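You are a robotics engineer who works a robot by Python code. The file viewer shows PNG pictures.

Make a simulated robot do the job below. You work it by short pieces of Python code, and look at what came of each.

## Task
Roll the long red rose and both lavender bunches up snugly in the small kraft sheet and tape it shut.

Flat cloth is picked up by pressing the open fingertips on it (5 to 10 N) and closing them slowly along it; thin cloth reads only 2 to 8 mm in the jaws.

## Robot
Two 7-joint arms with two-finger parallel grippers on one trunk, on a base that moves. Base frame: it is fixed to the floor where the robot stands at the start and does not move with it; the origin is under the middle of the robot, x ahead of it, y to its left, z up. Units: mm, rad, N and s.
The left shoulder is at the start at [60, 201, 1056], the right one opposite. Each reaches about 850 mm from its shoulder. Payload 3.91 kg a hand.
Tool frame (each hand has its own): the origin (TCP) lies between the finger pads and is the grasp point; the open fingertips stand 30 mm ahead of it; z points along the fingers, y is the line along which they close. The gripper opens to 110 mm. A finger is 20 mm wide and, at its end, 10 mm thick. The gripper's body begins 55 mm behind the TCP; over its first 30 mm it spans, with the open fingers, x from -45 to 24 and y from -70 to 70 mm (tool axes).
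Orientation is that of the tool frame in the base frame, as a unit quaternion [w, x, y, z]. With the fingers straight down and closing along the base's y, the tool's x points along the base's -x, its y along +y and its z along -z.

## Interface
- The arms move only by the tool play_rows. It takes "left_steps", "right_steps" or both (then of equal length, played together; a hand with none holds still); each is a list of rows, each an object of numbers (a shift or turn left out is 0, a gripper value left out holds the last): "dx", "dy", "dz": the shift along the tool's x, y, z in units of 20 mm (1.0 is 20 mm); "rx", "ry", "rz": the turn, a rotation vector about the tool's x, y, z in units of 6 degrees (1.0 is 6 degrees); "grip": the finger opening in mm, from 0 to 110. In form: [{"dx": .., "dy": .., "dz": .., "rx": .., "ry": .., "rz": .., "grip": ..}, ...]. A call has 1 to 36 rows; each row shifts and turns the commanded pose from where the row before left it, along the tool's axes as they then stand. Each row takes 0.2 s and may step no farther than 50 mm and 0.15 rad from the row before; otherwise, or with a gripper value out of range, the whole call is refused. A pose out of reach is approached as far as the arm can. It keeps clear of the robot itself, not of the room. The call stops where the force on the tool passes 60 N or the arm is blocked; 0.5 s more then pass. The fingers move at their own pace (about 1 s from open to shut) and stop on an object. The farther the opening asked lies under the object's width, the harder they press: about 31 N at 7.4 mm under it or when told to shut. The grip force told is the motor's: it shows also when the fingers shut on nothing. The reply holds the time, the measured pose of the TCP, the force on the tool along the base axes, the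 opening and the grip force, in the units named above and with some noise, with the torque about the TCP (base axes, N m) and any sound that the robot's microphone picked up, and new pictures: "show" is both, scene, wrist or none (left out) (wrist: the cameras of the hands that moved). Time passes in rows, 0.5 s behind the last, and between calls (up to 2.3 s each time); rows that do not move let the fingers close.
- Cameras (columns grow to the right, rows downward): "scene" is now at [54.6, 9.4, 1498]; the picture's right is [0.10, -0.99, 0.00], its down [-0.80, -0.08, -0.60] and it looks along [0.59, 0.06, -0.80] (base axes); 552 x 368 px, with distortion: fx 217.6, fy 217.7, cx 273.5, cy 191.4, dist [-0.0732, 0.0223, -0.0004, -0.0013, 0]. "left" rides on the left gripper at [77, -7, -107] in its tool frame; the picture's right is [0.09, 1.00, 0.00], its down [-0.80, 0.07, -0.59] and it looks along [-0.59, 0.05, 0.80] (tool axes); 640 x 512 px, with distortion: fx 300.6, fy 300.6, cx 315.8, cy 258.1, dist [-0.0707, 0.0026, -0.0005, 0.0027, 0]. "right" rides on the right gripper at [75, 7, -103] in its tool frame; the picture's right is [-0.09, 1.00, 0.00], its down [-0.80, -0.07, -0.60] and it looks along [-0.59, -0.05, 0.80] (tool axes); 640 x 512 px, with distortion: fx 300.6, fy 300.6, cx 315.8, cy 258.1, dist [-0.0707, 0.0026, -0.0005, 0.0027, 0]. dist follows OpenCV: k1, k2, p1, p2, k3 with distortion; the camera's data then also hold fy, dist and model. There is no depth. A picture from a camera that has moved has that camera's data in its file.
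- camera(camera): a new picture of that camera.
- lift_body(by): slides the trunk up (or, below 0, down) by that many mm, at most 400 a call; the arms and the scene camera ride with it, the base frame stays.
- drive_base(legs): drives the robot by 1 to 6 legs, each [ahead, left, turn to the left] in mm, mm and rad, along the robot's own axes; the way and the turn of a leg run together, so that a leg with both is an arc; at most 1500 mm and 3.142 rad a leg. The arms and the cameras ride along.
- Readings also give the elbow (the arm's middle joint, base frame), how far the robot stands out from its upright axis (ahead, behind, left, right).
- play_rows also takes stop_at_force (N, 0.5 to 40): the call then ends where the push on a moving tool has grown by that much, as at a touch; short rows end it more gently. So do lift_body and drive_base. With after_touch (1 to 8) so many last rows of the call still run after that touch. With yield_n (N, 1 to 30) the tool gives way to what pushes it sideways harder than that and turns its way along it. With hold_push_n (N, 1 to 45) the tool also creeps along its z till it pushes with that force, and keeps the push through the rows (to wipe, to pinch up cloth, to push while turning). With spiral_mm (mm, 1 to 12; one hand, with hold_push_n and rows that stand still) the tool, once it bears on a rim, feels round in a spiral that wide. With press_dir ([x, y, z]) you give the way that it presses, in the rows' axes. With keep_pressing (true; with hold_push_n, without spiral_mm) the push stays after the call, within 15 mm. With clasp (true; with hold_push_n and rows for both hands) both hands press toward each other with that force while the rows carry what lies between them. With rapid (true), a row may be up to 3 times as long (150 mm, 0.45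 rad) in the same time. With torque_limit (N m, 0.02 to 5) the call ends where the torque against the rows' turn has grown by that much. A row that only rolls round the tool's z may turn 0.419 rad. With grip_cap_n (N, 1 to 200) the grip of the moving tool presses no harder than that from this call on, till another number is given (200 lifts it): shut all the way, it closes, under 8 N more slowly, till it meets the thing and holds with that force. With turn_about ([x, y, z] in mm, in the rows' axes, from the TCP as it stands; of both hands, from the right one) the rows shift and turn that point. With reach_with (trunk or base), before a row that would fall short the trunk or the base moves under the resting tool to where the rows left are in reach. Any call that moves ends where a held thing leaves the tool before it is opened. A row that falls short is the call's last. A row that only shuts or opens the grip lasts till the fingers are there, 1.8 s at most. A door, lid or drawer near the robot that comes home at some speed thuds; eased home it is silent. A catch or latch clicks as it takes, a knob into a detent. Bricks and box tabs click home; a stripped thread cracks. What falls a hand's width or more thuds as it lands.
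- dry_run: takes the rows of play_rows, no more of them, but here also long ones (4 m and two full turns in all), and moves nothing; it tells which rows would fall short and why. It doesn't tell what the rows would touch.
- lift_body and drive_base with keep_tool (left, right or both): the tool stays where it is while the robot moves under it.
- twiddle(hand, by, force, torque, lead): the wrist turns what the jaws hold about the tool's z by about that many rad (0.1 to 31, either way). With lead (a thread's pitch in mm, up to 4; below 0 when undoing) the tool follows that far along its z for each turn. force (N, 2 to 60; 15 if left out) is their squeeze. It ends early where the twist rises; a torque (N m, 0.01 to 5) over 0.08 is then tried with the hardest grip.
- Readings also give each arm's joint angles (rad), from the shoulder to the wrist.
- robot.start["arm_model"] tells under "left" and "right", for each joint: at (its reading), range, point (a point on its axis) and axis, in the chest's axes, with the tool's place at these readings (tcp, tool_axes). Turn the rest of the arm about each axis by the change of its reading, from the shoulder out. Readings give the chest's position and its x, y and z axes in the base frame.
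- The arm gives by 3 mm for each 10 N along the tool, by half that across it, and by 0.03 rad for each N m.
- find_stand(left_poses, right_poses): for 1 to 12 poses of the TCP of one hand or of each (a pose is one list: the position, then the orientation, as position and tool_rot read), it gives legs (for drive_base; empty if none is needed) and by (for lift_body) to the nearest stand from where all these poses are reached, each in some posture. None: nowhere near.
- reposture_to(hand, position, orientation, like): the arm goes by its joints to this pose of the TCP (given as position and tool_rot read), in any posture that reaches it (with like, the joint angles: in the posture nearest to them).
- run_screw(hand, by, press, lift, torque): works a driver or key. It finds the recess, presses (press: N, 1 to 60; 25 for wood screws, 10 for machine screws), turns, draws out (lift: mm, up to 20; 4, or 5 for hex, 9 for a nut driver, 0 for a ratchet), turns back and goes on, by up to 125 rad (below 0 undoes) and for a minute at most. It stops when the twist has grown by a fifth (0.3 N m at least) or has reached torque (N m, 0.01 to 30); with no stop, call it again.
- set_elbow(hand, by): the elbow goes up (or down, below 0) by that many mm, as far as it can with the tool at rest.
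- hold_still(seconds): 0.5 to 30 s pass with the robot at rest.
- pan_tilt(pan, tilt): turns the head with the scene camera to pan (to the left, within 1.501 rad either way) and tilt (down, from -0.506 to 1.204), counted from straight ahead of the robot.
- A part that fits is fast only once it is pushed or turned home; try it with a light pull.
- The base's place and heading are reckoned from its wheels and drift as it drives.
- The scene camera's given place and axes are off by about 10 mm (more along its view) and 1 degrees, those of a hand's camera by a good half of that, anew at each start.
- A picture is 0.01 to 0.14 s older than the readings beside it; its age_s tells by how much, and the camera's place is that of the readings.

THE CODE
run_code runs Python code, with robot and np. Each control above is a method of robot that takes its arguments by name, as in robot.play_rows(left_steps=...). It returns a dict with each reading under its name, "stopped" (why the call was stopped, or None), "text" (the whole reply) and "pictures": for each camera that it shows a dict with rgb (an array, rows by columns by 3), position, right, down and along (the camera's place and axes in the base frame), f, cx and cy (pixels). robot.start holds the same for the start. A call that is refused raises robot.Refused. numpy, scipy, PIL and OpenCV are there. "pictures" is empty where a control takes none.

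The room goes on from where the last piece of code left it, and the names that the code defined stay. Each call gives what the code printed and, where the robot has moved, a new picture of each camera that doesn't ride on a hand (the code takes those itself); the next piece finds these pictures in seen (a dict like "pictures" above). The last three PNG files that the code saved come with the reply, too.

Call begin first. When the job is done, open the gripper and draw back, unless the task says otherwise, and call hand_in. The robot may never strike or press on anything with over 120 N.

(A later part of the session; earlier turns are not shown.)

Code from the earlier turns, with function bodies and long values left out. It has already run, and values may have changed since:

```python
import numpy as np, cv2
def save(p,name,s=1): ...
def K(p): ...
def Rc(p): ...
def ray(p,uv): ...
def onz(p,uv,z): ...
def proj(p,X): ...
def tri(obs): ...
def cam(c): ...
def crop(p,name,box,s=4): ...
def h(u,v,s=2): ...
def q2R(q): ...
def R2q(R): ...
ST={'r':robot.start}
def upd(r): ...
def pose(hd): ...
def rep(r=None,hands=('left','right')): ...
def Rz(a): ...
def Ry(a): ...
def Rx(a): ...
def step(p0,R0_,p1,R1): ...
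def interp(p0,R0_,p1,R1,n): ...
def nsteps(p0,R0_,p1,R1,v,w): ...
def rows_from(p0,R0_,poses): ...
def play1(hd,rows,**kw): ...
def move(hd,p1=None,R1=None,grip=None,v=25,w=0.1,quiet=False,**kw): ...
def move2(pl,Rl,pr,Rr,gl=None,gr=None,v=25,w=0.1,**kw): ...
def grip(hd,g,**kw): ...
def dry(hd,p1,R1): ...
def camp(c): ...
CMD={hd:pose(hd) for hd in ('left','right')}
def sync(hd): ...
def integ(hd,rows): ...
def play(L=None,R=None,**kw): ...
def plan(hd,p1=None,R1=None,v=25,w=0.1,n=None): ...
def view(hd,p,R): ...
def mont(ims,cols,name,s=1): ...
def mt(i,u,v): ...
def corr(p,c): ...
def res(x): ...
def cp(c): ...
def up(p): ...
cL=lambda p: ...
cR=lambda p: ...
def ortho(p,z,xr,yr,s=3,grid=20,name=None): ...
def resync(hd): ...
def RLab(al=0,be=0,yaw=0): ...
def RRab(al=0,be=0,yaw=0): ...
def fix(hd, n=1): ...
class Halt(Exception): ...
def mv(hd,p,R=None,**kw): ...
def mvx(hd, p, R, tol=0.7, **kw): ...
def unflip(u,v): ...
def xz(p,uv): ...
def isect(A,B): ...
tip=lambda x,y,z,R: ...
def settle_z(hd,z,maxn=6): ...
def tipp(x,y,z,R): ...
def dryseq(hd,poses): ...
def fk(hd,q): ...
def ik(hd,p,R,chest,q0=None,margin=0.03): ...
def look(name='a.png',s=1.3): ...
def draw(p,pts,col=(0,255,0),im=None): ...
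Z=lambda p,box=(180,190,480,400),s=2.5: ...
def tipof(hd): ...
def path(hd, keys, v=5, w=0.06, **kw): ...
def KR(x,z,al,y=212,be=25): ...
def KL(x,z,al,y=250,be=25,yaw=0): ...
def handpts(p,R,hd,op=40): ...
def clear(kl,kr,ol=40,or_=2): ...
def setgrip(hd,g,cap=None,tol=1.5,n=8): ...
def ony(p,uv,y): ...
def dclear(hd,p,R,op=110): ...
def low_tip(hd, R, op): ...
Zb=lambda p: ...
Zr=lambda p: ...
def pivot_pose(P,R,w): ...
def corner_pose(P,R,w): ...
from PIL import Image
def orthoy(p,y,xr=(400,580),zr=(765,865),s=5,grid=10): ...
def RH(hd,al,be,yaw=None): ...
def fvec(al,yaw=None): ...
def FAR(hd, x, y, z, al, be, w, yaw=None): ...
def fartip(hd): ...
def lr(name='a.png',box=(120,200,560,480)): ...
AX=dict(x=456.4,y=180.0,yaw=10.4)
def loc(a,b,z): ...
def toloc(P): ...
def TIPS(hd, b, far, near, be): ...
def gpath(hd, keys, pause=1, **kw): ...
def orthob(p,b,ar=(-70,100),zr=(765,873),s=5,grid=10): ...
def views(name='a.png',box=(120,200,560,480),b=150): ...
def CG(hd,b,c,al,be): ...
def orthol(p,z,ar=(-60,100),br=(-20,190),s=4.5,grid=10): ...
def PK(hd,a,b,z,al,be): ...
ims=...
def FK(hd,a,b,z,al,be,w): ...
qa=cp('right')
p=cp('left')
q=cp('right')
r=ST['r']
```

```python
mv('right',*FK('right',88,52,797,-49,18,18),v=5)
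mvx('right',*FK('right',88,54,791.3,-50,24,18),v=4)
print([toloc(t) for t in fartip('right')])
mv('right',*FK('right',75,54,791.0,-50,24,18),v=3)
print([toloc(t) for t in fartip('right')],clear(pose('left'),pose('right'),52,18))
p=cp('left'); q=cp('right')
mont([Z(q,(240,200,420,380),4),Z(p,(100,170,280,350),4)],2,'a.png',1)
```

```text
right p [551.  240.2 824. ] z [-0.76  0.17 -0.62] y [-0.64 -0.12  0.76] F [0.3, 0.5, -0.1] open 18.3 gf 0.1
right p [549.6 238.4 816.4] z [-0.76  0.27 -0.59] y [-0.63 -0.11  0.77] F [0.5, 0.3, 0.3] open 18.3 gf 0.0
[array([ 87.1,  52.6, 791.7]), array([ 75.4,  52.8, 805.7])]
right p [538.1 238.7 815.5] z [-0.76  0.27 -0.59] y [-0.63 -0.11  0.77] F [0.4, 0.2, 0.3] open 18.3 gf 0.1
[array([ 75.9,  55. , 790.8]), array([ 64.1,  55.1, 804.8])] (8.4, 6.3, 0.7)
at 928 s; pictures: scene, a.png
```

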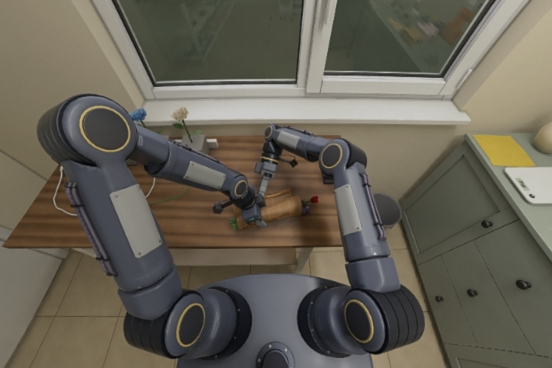

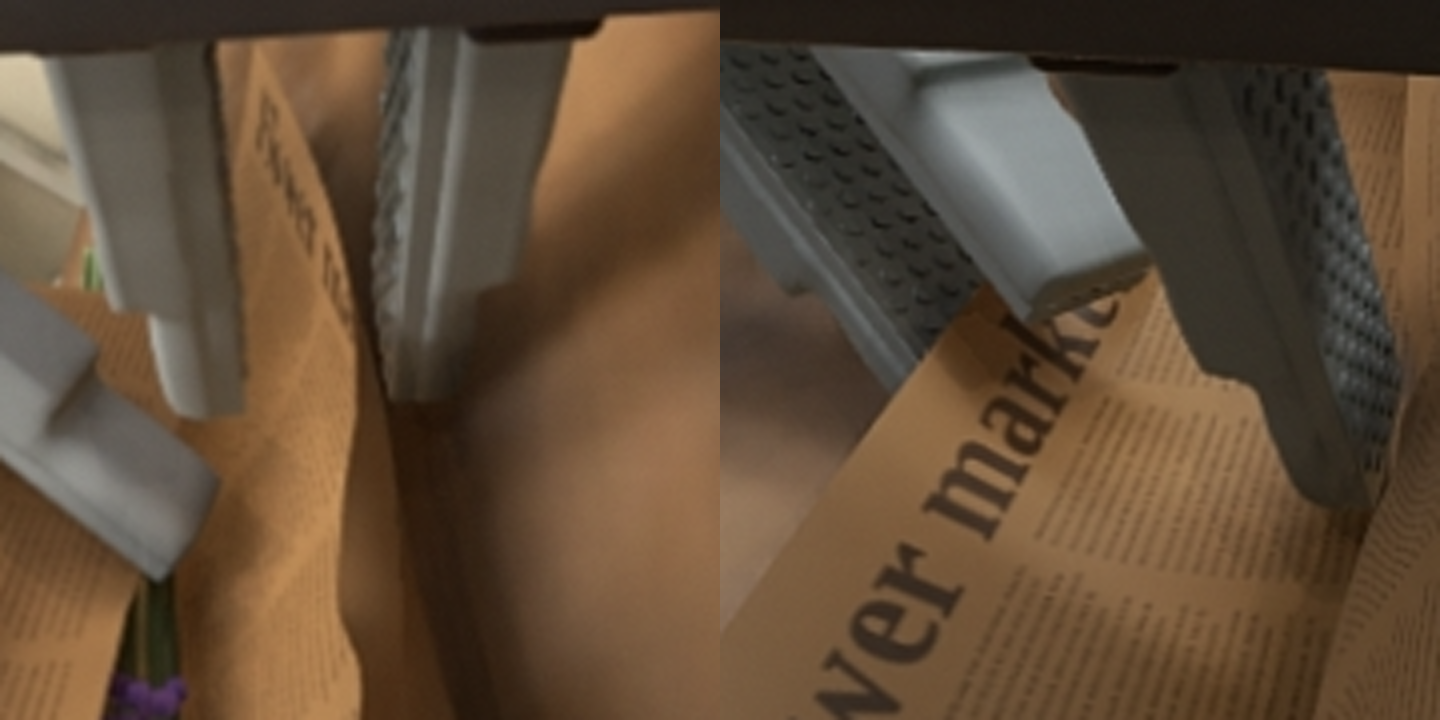

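```python
gpath('right',[FK('right',72.5,54,792,-50,24,12)+(12,),FK('right',72,54,792.5,-50,24,6)+(6,)])
mv('right',*FK('right',72,54,792.5,-50,24,2),quiet=True)
setgrip('right',0,cap=12,tol=0.1)
def meanF():
    r=upd(robot.hold_still(seconds=1.0))
    return [(Rz(-AX['yaw'])@np.array(r[h+'_contact_force'])).round(2) for h in ('left','right')],r['left_gripper_force'],r['right_opening']
print(meanF())
pa=cp('left')
for a in (76,80,84):
    mv('right',*FK('right',a,54,792.5,-50,24,2),v=2,quiet=True); print(a,toloc(tipof('right')),meanF())
p,q=lr()
```

```text
right p [538.3 236.8 812.1] z [-0.76  0.27 -0.59] y [-0.63 -0.11  0.77] F [-0.8, 0.5, 0.2] open 6.1 gf 0.1
tips [array([ 71.8,  53.1, 792.1]), array([ 67.8,  53.2, 796.7])]
right open 1.9 gf 12.3
([array([-0.12, -0.08,  0.4 ]), array([ 0.43,  0.12, -0.2 ])], 0.1, 1.9)
76 [ 75.   53.3 792.8] ([array([ 0.38, -0.17, -0.5 ]), array([ 0.09, -0.63,  0.8 ])], 0.3, 1.9)
80 [ 78.4  53.4 790.6] ([array([-0.03, -0.71, -0.8 ]), array([-0.13, -0.69,  0.3 ])], 0.3, 1.9)
84 [ 82.7  51.8 791.4] ([array([ 0.75,  0.78, -0.1 ]), array([-1.3 ,  0.14,  0.4 ])], 0.2, 1.9)
at 938 s; pictures: scene, a.png
```

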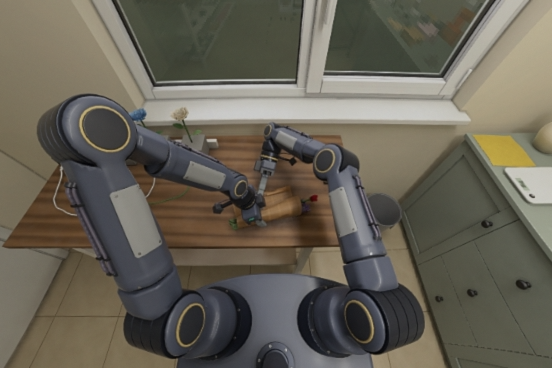

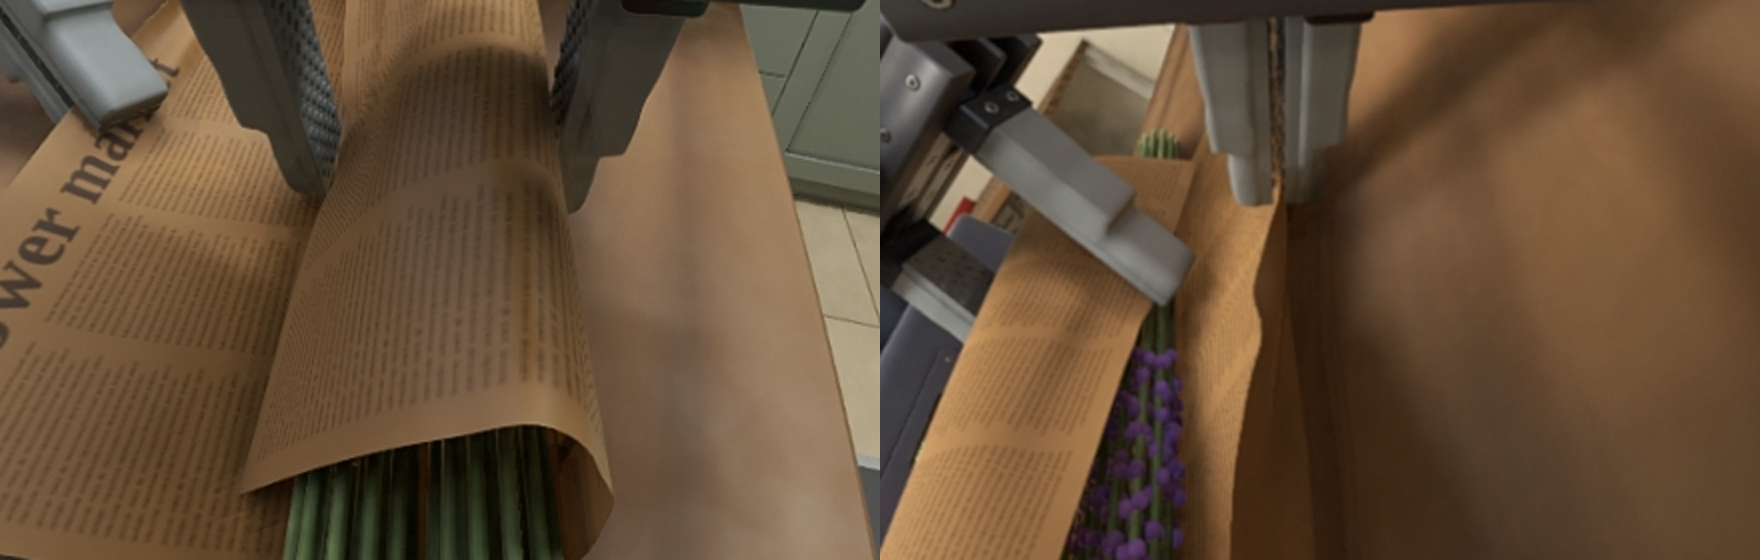

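```python
gpath('left',[TIPS('left',56,(22,787),(-35,787),18)])
ims=[]
for a in (88,92,96):
    mv('right',*FK('right',a,54,792.5,-50,24,2),v=2,quiet=True); r=ST['r']
    print(a,toloc(tipof('right')),r['left_contact_force'],r['right_contact_force'])
    p=cp('left'); q=cp('right')
    ims.append((Z(p,(170,220,450,500),2),Z(q,(100,200,380,480),2)))
mont([i[0] for i in ims]+[i[1] for i in ims],3,'a.png',1)
```

```text
left p [437.8 244.3 815.5] z [ 0.06 -0.3  -0.95] y [0.98 0.18 0.  ] F [-0.2, -0.5, 0.0] open 57.2 gf 0.3
tips [array([ 21.9,  57.5, 787. ]), array([-35.2,  57.6, 786.8])]
88 [ 86.5  54.4 791.6] [-0.7, 0.3, 1.0] [-0.1, -1.0, 0.3]
92 [ 91.3  53.2 792.5] [-0.4, 1.3, -0.1] [-1.3, 0.3, 1.1]
96 [ 94.8  52.3 792. ] [-0.8, 1.2, -0.4] [-1.0, 0.0, 0.5]
at 942 s; pictures: scene, a.png
```

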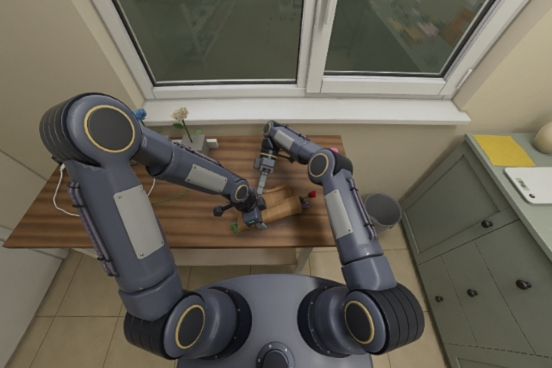

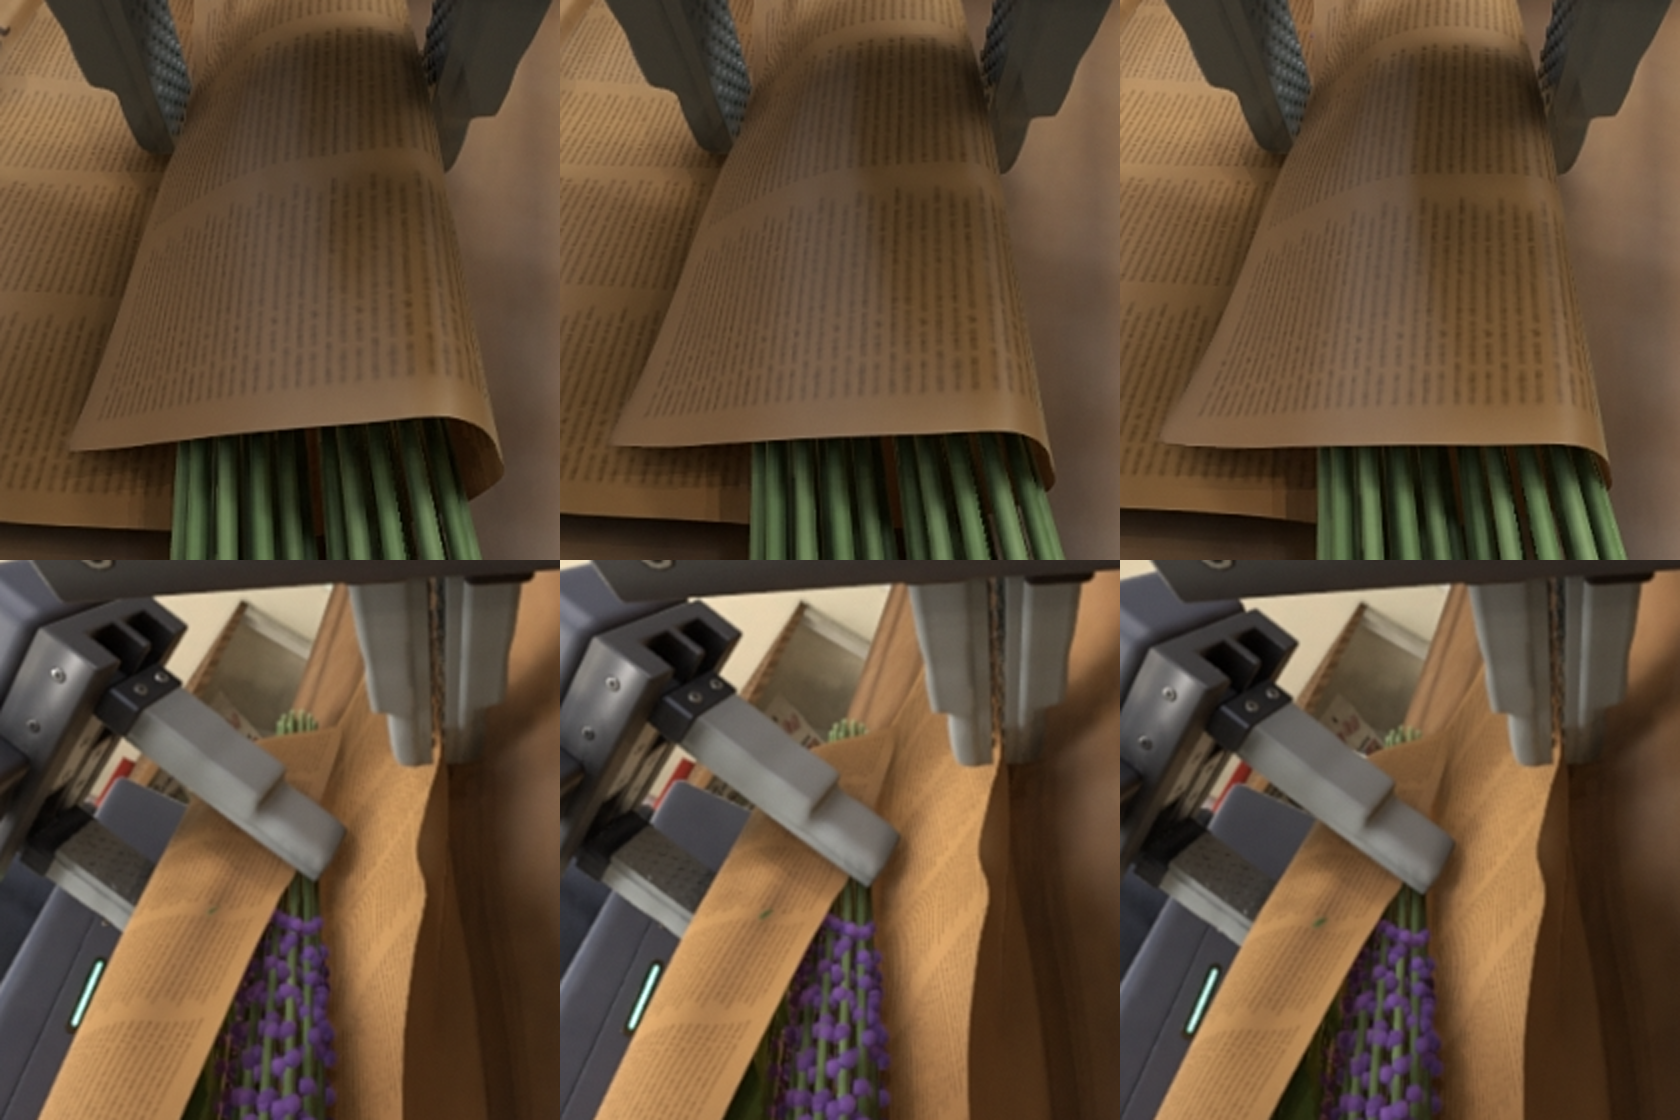

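```python
ps=cp('scene')
mont([orthol(p,795,ar=(-70,120),br=(0,190),s=4),orthol(q,795,ar=(-70,120),br=(-150,40),s=4)],2,'a.png',1)
mont([up(p),up(q)],2,'b.png',1.4)
Image.fromarray(ortho(ps,795,(370,600),(0,400),s=3.5,grid=20)).save('c.png')
```

```text
at 942 s; pictures: a.png, b.png, c.png
```

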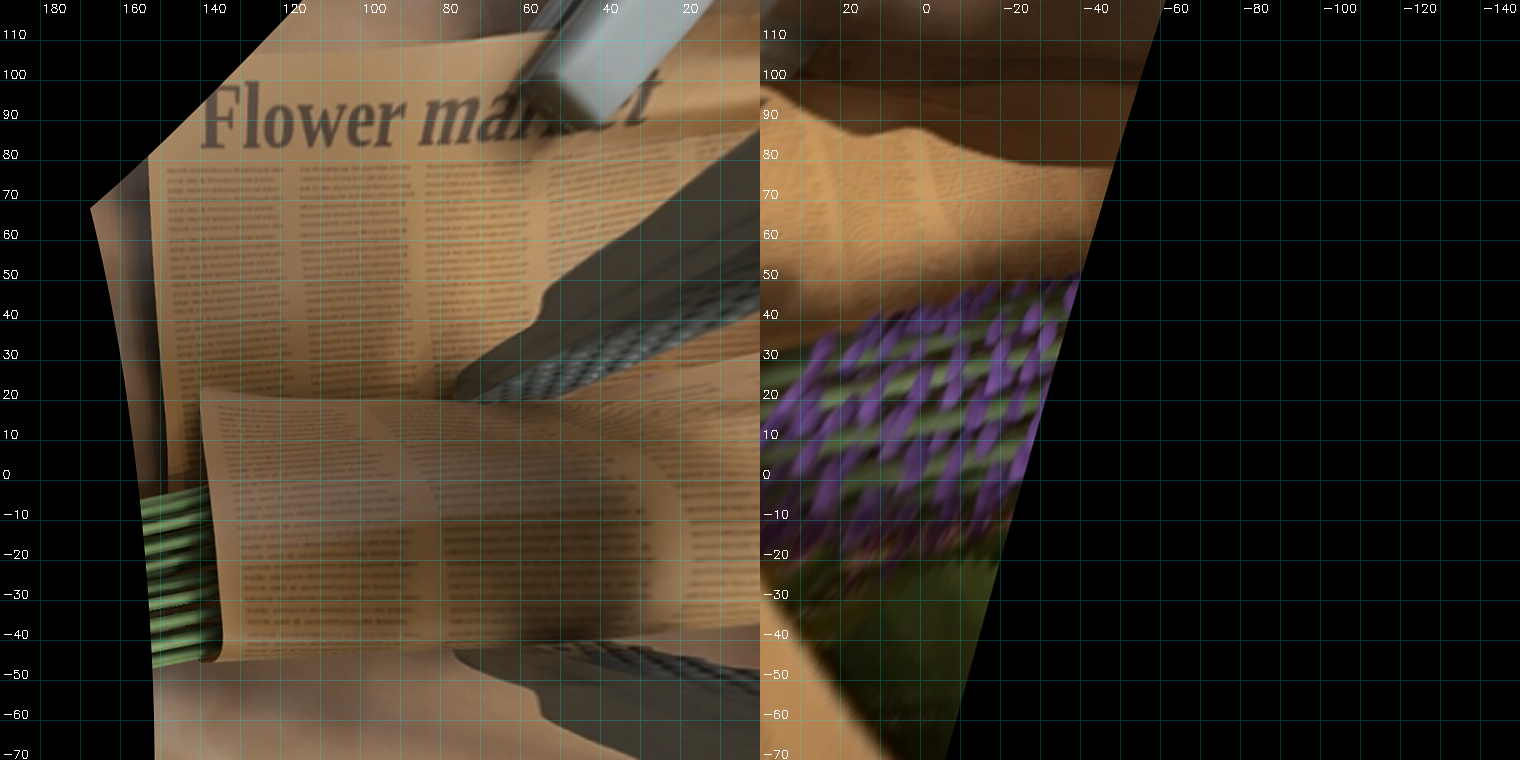

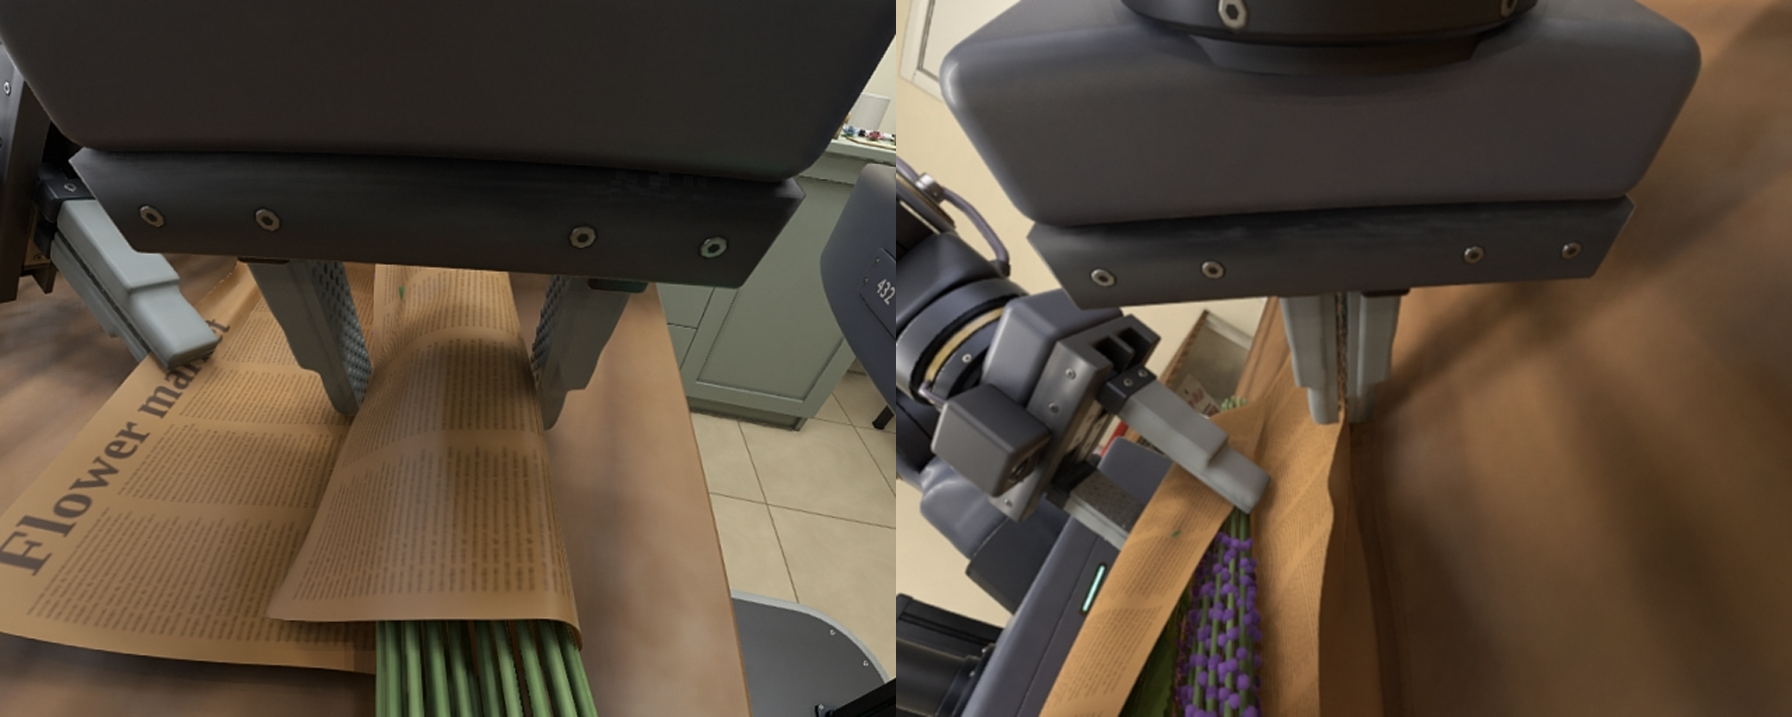

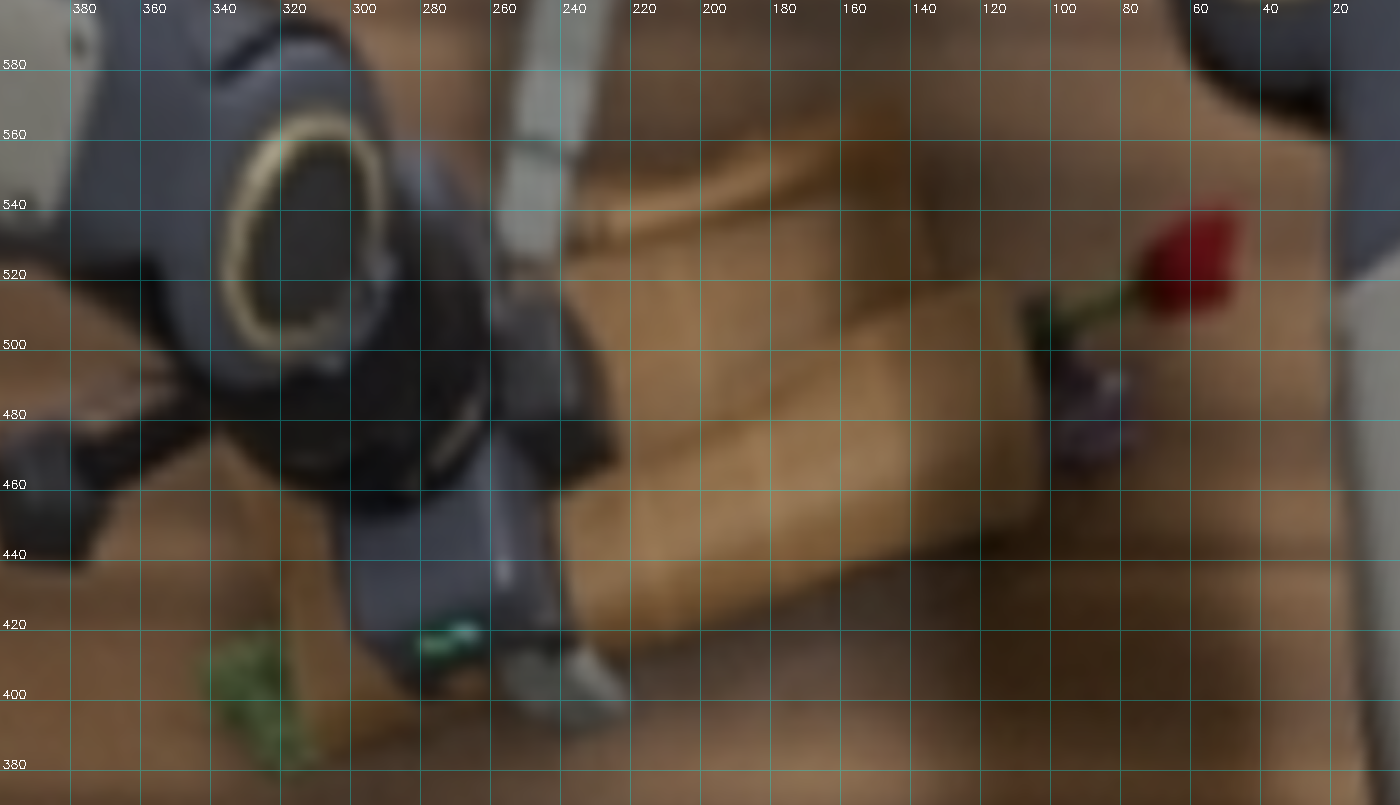

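```python
o=loc(0,56,0); AX=dict(x=o[0],y=o[1],yaw=14.0); YAW=14.0
print([toloc(t) for t in fartip('left')],[toloc(t) for t in fartip('right')])
RY=10.4  # keep the right hand's own yaw
pR,RR_=CMD['right']
def rshift(da,db=0,dz=0,**kw):
    p_,R_=CMD['right']; return mv('right',p_+Rz(AX['yaw'])@np.array([da,db,0])+[0,0,dz],R_,v=2,quiet=True,**kw)
gpath('left',[TIPS('left',0,(22,787.5),(-31,787.5),18)])
rshift(4)
gpath('left',[TIPS('left',0,(22,787.5),(-27,787.5),18)])
rshift(4)
pa=cp('left'); qa=cp('right')
mv('left',*TIPS('left',0,(22,787.5),(-22,787.5),18)[:2],quiet=True)
setgrip('left',36,cap=5,n=3)
rshift(3)
p=cp('left'); q=cp('right'); r=ST['r']; print(r['left_opening'],r['left_contact_force'],r['right_contact_force'])
mont([Z(pa,(170,220,450,500),2),Z(p,(170,220,450,500),2),Z(qa,(100,200,380,480),2),Z(q,(100,200,380,480),2)],2,'a.png',1)
```

```text
[array([ 22. ,   0. , 787.1]), array([-34.6,   3.6, 786.9])] [array([ 95. ,  -9.6, 791.3]), array([ 93.8,  -9.6, 792.7])]
left p [439.9 243.9 816.3] z [ 0.08 -0.29 -0.95] y [0.97 0.24 0.  ] F [0.0, -0.1, 0.6] open 52.7 gf 0.0
tips [array([ 22.3,   1. , 787.8]), array([-30.3,   1.1, 787.6])]
left p [441.6 243.6 816.3] z [ 0.07 -0.29 -0.95] y [ 0.97  0.24 -0.  ] F [0.1, 0.7, 0.4] open 48.6 gf 1.8
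tips [array([2.170e+01, 3.000e-01, 7.877e+02]), array([-2.690e+01,  3.000e-01,  7.877e+02])]
left open 47.9 gf 3.7
48.0 [1.4, 1.3, -0.2] [-1.2, -1.3, -0.7]
at 948 s; pictures: scene, a.png
```

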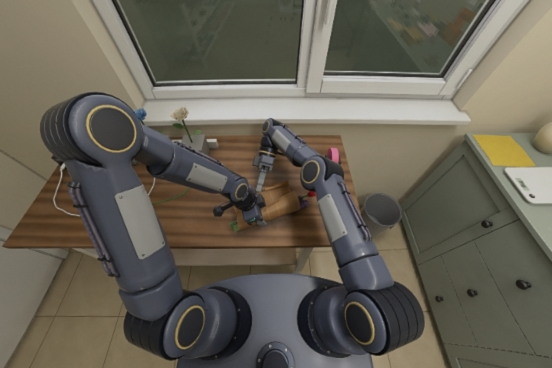

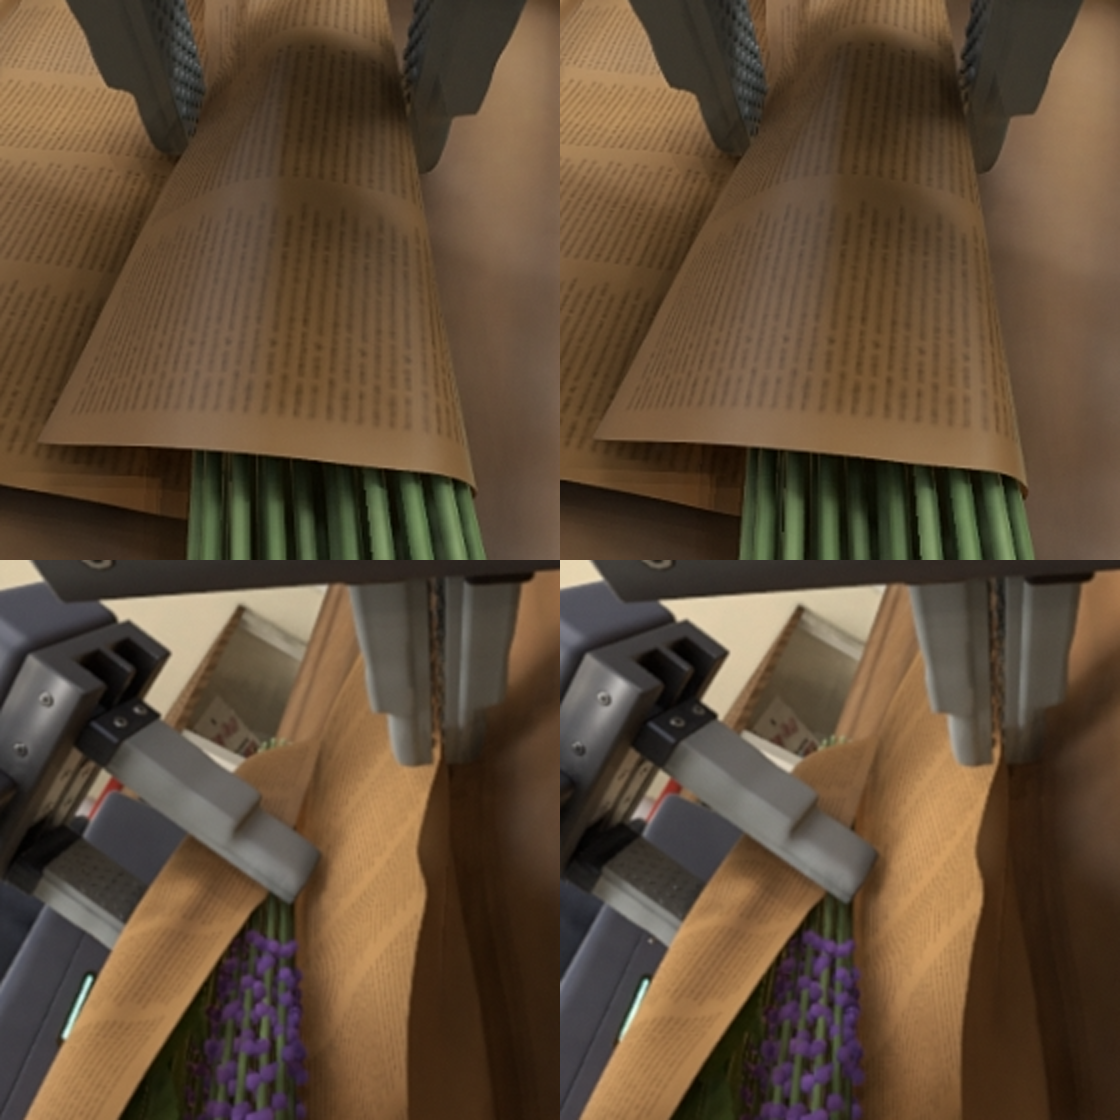

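```python
rshift(-2)
play1('left',[{'grip':49.0},{}],grip_cap_n=200)
play1('right',[{'grip':14.0},{},{}],grip_cap_n=200)
p_,R_=CMD['right']; mv('right',p_-35*R_[:,2],R_,v=10)
mv('right',*PK('right',100,-70,870,-25,20),grip=100)
kk=PK('right',0,-150,880,0,25); print(dclear('right',*kk,100)); mv('right',*kk)
q=cp('right'); p=cp('left')
Image.fromarray(orthol(q,795,ar=(-60,130),br=(-220,-10),s=4)).save('b.png')
mont([Z(p,(100,200,540,480),2),Z(q,(120,200,560,480),2)],2,'a.png',1)
print(toloc(q['position']),ST['r']['left_opening'],ST['r']['left_gripper_force'])
```

```text
!! off command right [-19.9   5.8 -14. ]
right p [578.8 240.5 817.4] z [-0.76  0.27 -0.59] y [-0.64 -0.11  0.76] F [0.4, -0.9, -0.1] open 13.6 gf 0.0
  >> right hand out of reach, approached as far as the arm can: row 2 (row 2: joint 6 at its end (1 is at the shoulder); short by 9.0 mm and 0.0 rad)
!! off command right [-22.1   5.3 -15.5]
right p [552.2 189.6 880. ] z [-0.47  0.24 -0.85] y [-0.88 -0.22  0.42] F [-0.3, -0.5, -0.4] open 99.6 gf 0.1
44.8
!! off command right [-21.    6.1 -17.8]
right p [464.6  83.3 889.4] z [-0.1   0.41 -0.91] y [-0.97 -0.24 -0.  ] F [0.2, -1.1, 0.2] open 99.6 gf 0.0
[ -25.5 -278.3  964.5] 48.9 0.5
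at 957 s; pictures: scene, b.png, a.png
```

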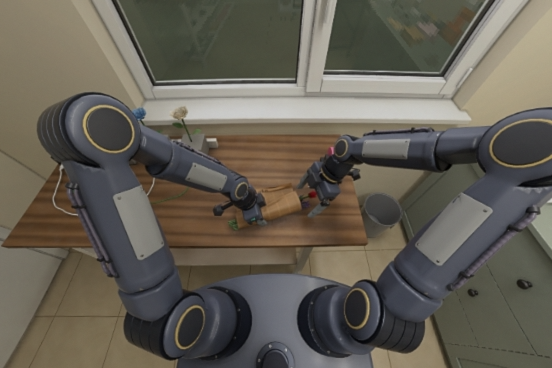

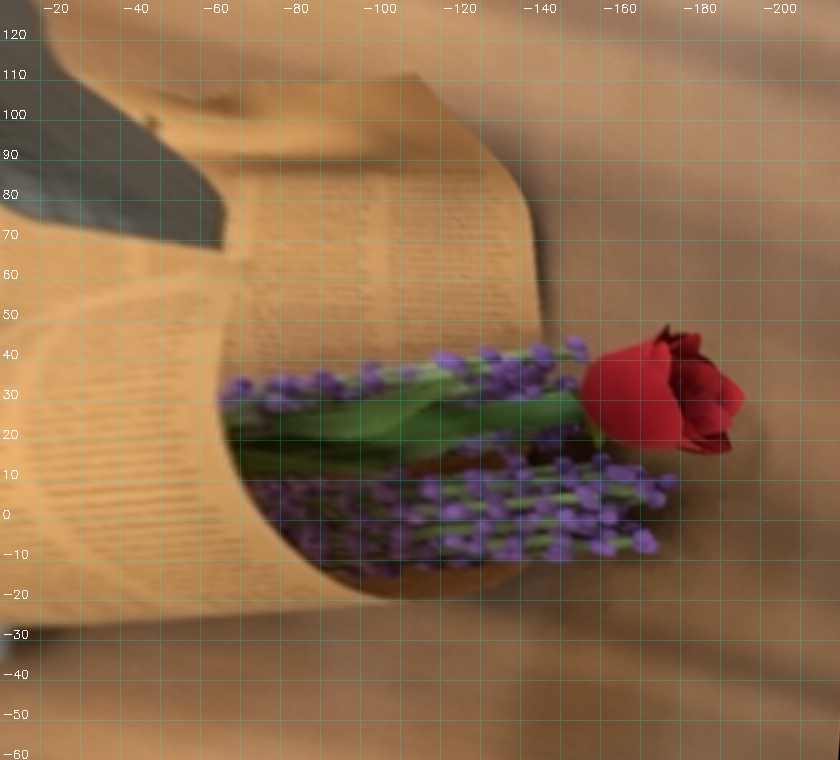

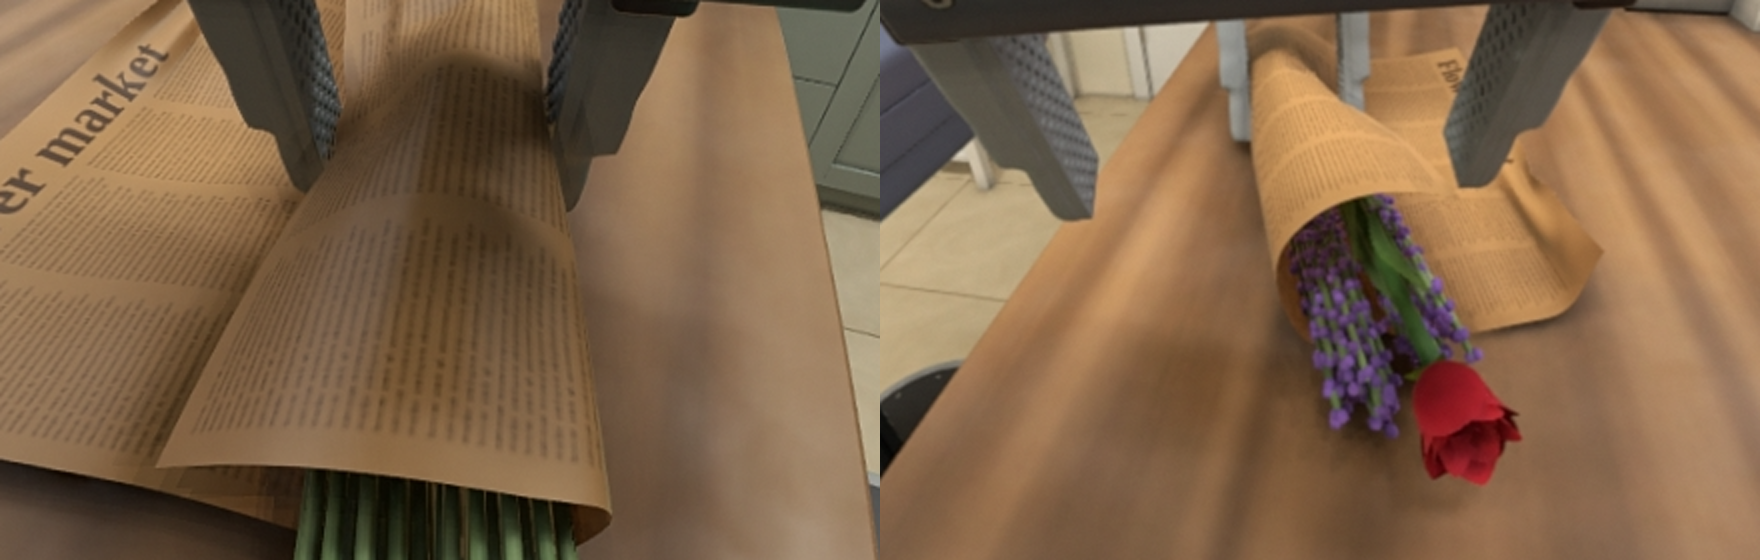

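```python
sync('right')
_play=play
def play(L=None,R=None,**kw):
    r=_play(L,R,**kw)
    if 'out of reach' in r['text'] or 'short by' in r['text']:
        for hd,rows in (('left',L),('right',R)):
            if rows: sync(hd)
        print([l for l in r['text'].split('\n') if 'reach' in l]); raise Halt('short')
    return r
q1=q
k=(np.array([465,-5,900.]),RRab(0,45)); print(dclear('right',*k,100)); mv('right',*k)
k=(np.array([465,-12,852.]),RRab(0,52)); print(dclear('right',*k,100)); mv('right',*k)
q=cp('right')
mont([orthob(q,-130,ar=(-60,130)),cv2.resize(Z(q,(280,220,520,370),1),(864,540),interpolation=cv2.INTER_CUBIC)],2,'a.png',1)
print(toloc(q['position']))
```

```text
36.1
right p [463.7  -3.  901.3] z [ 0.    0.71 -0.7 ] y [-1. -0. -0.] F [0.4, -0.8, 1.3] open 99.6 gf 0.1
30.3
right p [465.8 -11.6 852.9] z [-0.    0.79 -0.61] y [-1. -0. -0.] F [0.2, -0.2, 0.4] open 99.6 gf 0.1
[ -82.4 -385.3  860.5]
at 960 s; pictures: scene, a.png
```

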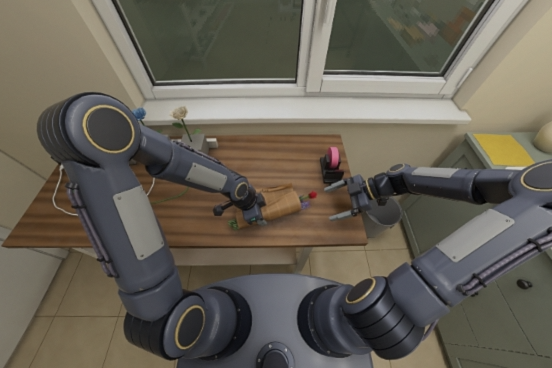

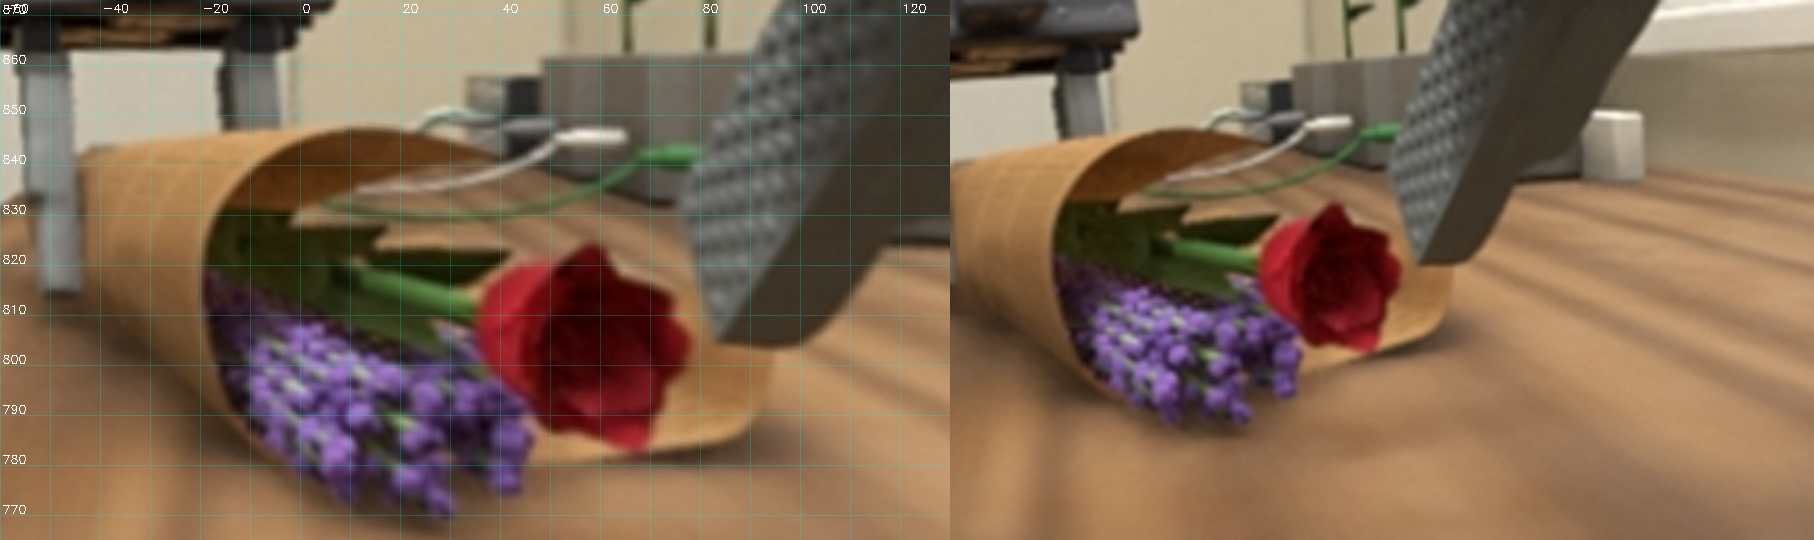

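```python
mv('right',np.array([465,-5,900.]),RRab(0,45))
k=TIPS('right',-110,(45,880),(-35,880),20); mv('right',*k[:2],grip=80)
k=TIPS('right',-68,(45,850),(-35,850),12); print(clear(CMD['left'],k[:2],49,80)); mvx('right',*k[:2])
q=cp('right'); p=cp('left')
mont([orthol(q,818,ar=(-50,90),br=(-160,20),s=4.5),orthol(p,818,ar=(-50,90),br=(-80,100),s=4.5)],2,'b.png',1)
mont([Z(p,(100,200,540,480),2),Z(q,(120,200,560,480),2)],2,'a.png',1)
print(toloc(q['position']),toloc(p['position']))
```

```text
right p [465.   -6.6 899.2] z [ 0.01  0.71 -0.7 ] y [-1.    0.   -0.01] F [0.2, -1.1, 0.1] open 99.6 gf 0.0
right p [479.5 122.1 909.6] z [-0.08  0.33 -0.94] y [-0.97 -0.24 -0.  ] F [-0.6, -0.6, 0.3] open 79.7 gf 0.1
(42.7, 4.4, 67.9)
right p [469.9 164.3 880.3] z [-0.04  0.21 -0.98] y [-0.97 -0.24 -0.01] F [-0.1, -1.0, -0.4] open 79.7 gf 0.0
[-7.000e-01 -1.827e+02  9.807e+02] [-11.3 117.9 895.6]
at 964 s; pictures: scene, b.png, a.png
```

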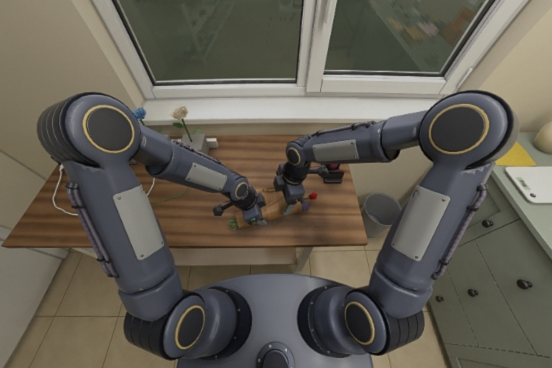

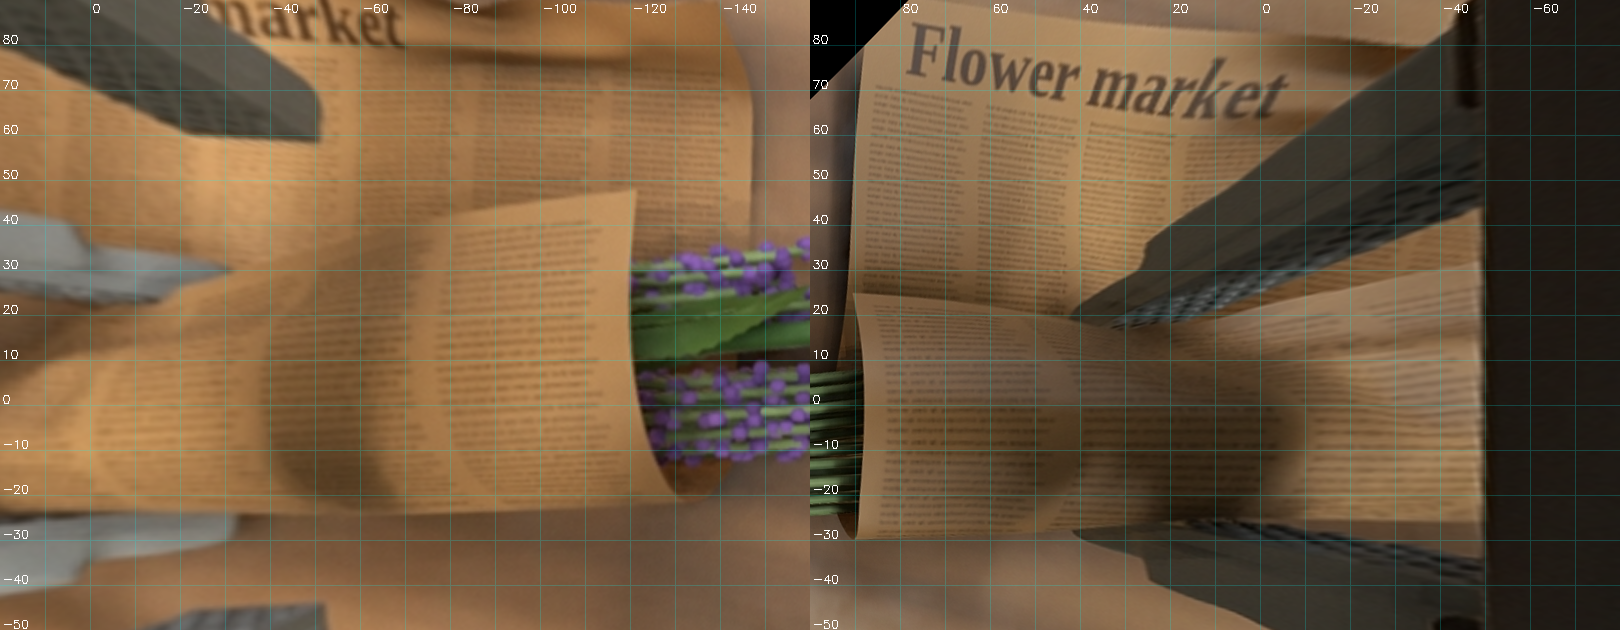

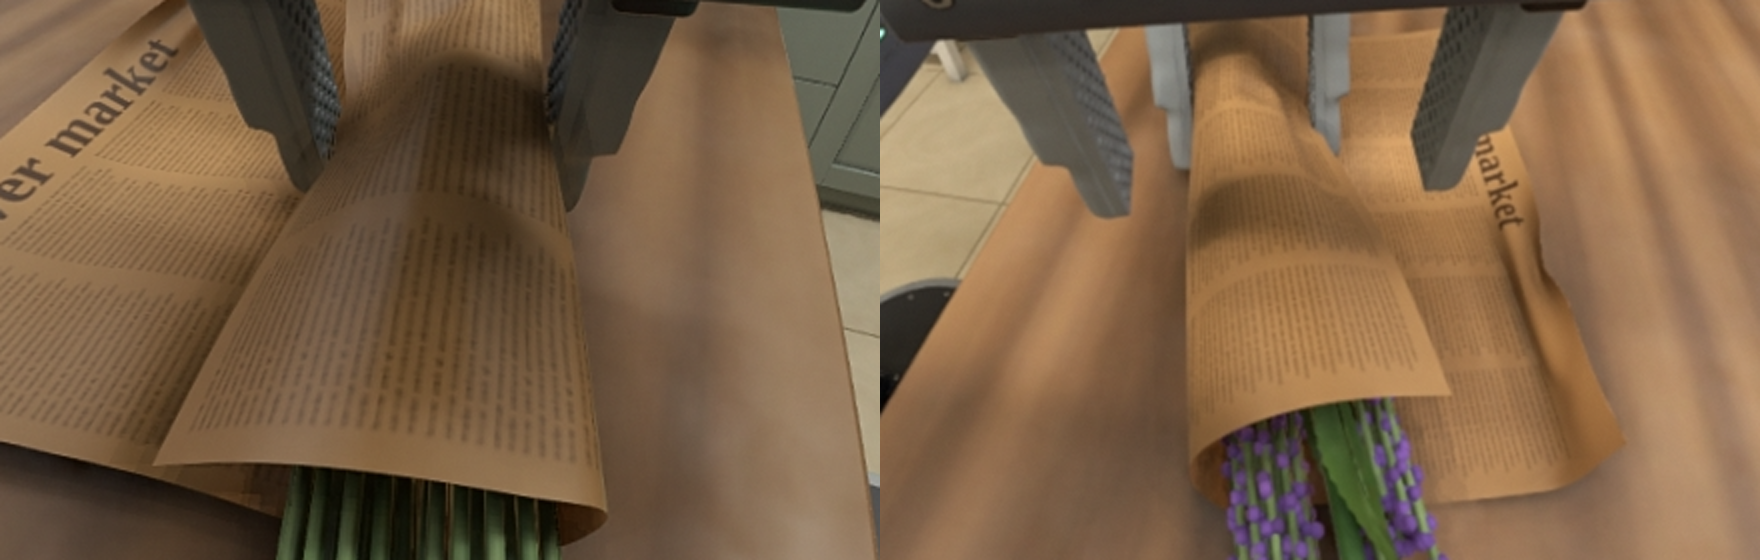

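```python
b=-68
k=TIPS('right',b,(45,815),(-35,815),12); mv('right',*k[:2],v=10)
gpath('right',[TIPS('right',b,(41,812),(-33,812),12),TIPS('right',b,(38.5,805),(-31.5,805),12)])
qa=cp('right')
gpath('right',[TIPS('right',b,(35,798),(-31,798),12),TIPS('right',b,(31,792),(-30,792),12)])
qb=cp('right')
gpath('right',[TIPS('right',b,(27,789),(-29,789),12),TIPS('right',b,(24,788),(-27,788),12)])
qc=cp('right'); p=cp('left')
bx=(200,200,500,500)
mont([Z(x,bx,2) for x in (qa,qb,qc)],3,'a.png',1)
mont([Z(p,(100,200,540,480),2)],1,'b.png',1)
```

```text
right p [468.7 164.9 845.9] z [-0.04  0.21 -0.98] y [-0.97 -0.24 -0.01] F [0.4, 1.0, -0.8] open 79.7 gf 0.0
right p [467.8 164.5 835.5] z [-0.04  0.2  -0.98] y [-0.97 -0.24 -0.01] F [-0.4, 0.5, 0.0] open 69.7 gf 0.1
tips [array([ 38.9, -67.4, 806.4]), array([-30.9, -67.4, 806. ])]
right p [466.4 162.1 822.6] z [-0.05  0.21 -0.98] y [-0.97 -0.24 -0.  ] F [-0.5, 0.6, -1.1] open 60.6 gf 0.2
tips [array([ 32.3, -69.4, 793.4]), array([-28.3, -69.3, 793.2])]
right p [463.4 161.2 819.3] z [-0.05  0.21 -0.98] y [-0.97 -0.24 -0.  ] F [0.5, -0.4, 0.6] open 50.7 gf 0.9
tips [array([ 24.2, -69.5, 790.1]), array([-26.5, -69.4, 789.9])]
at 968 s; pictures: scene, a.png, b.png
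```

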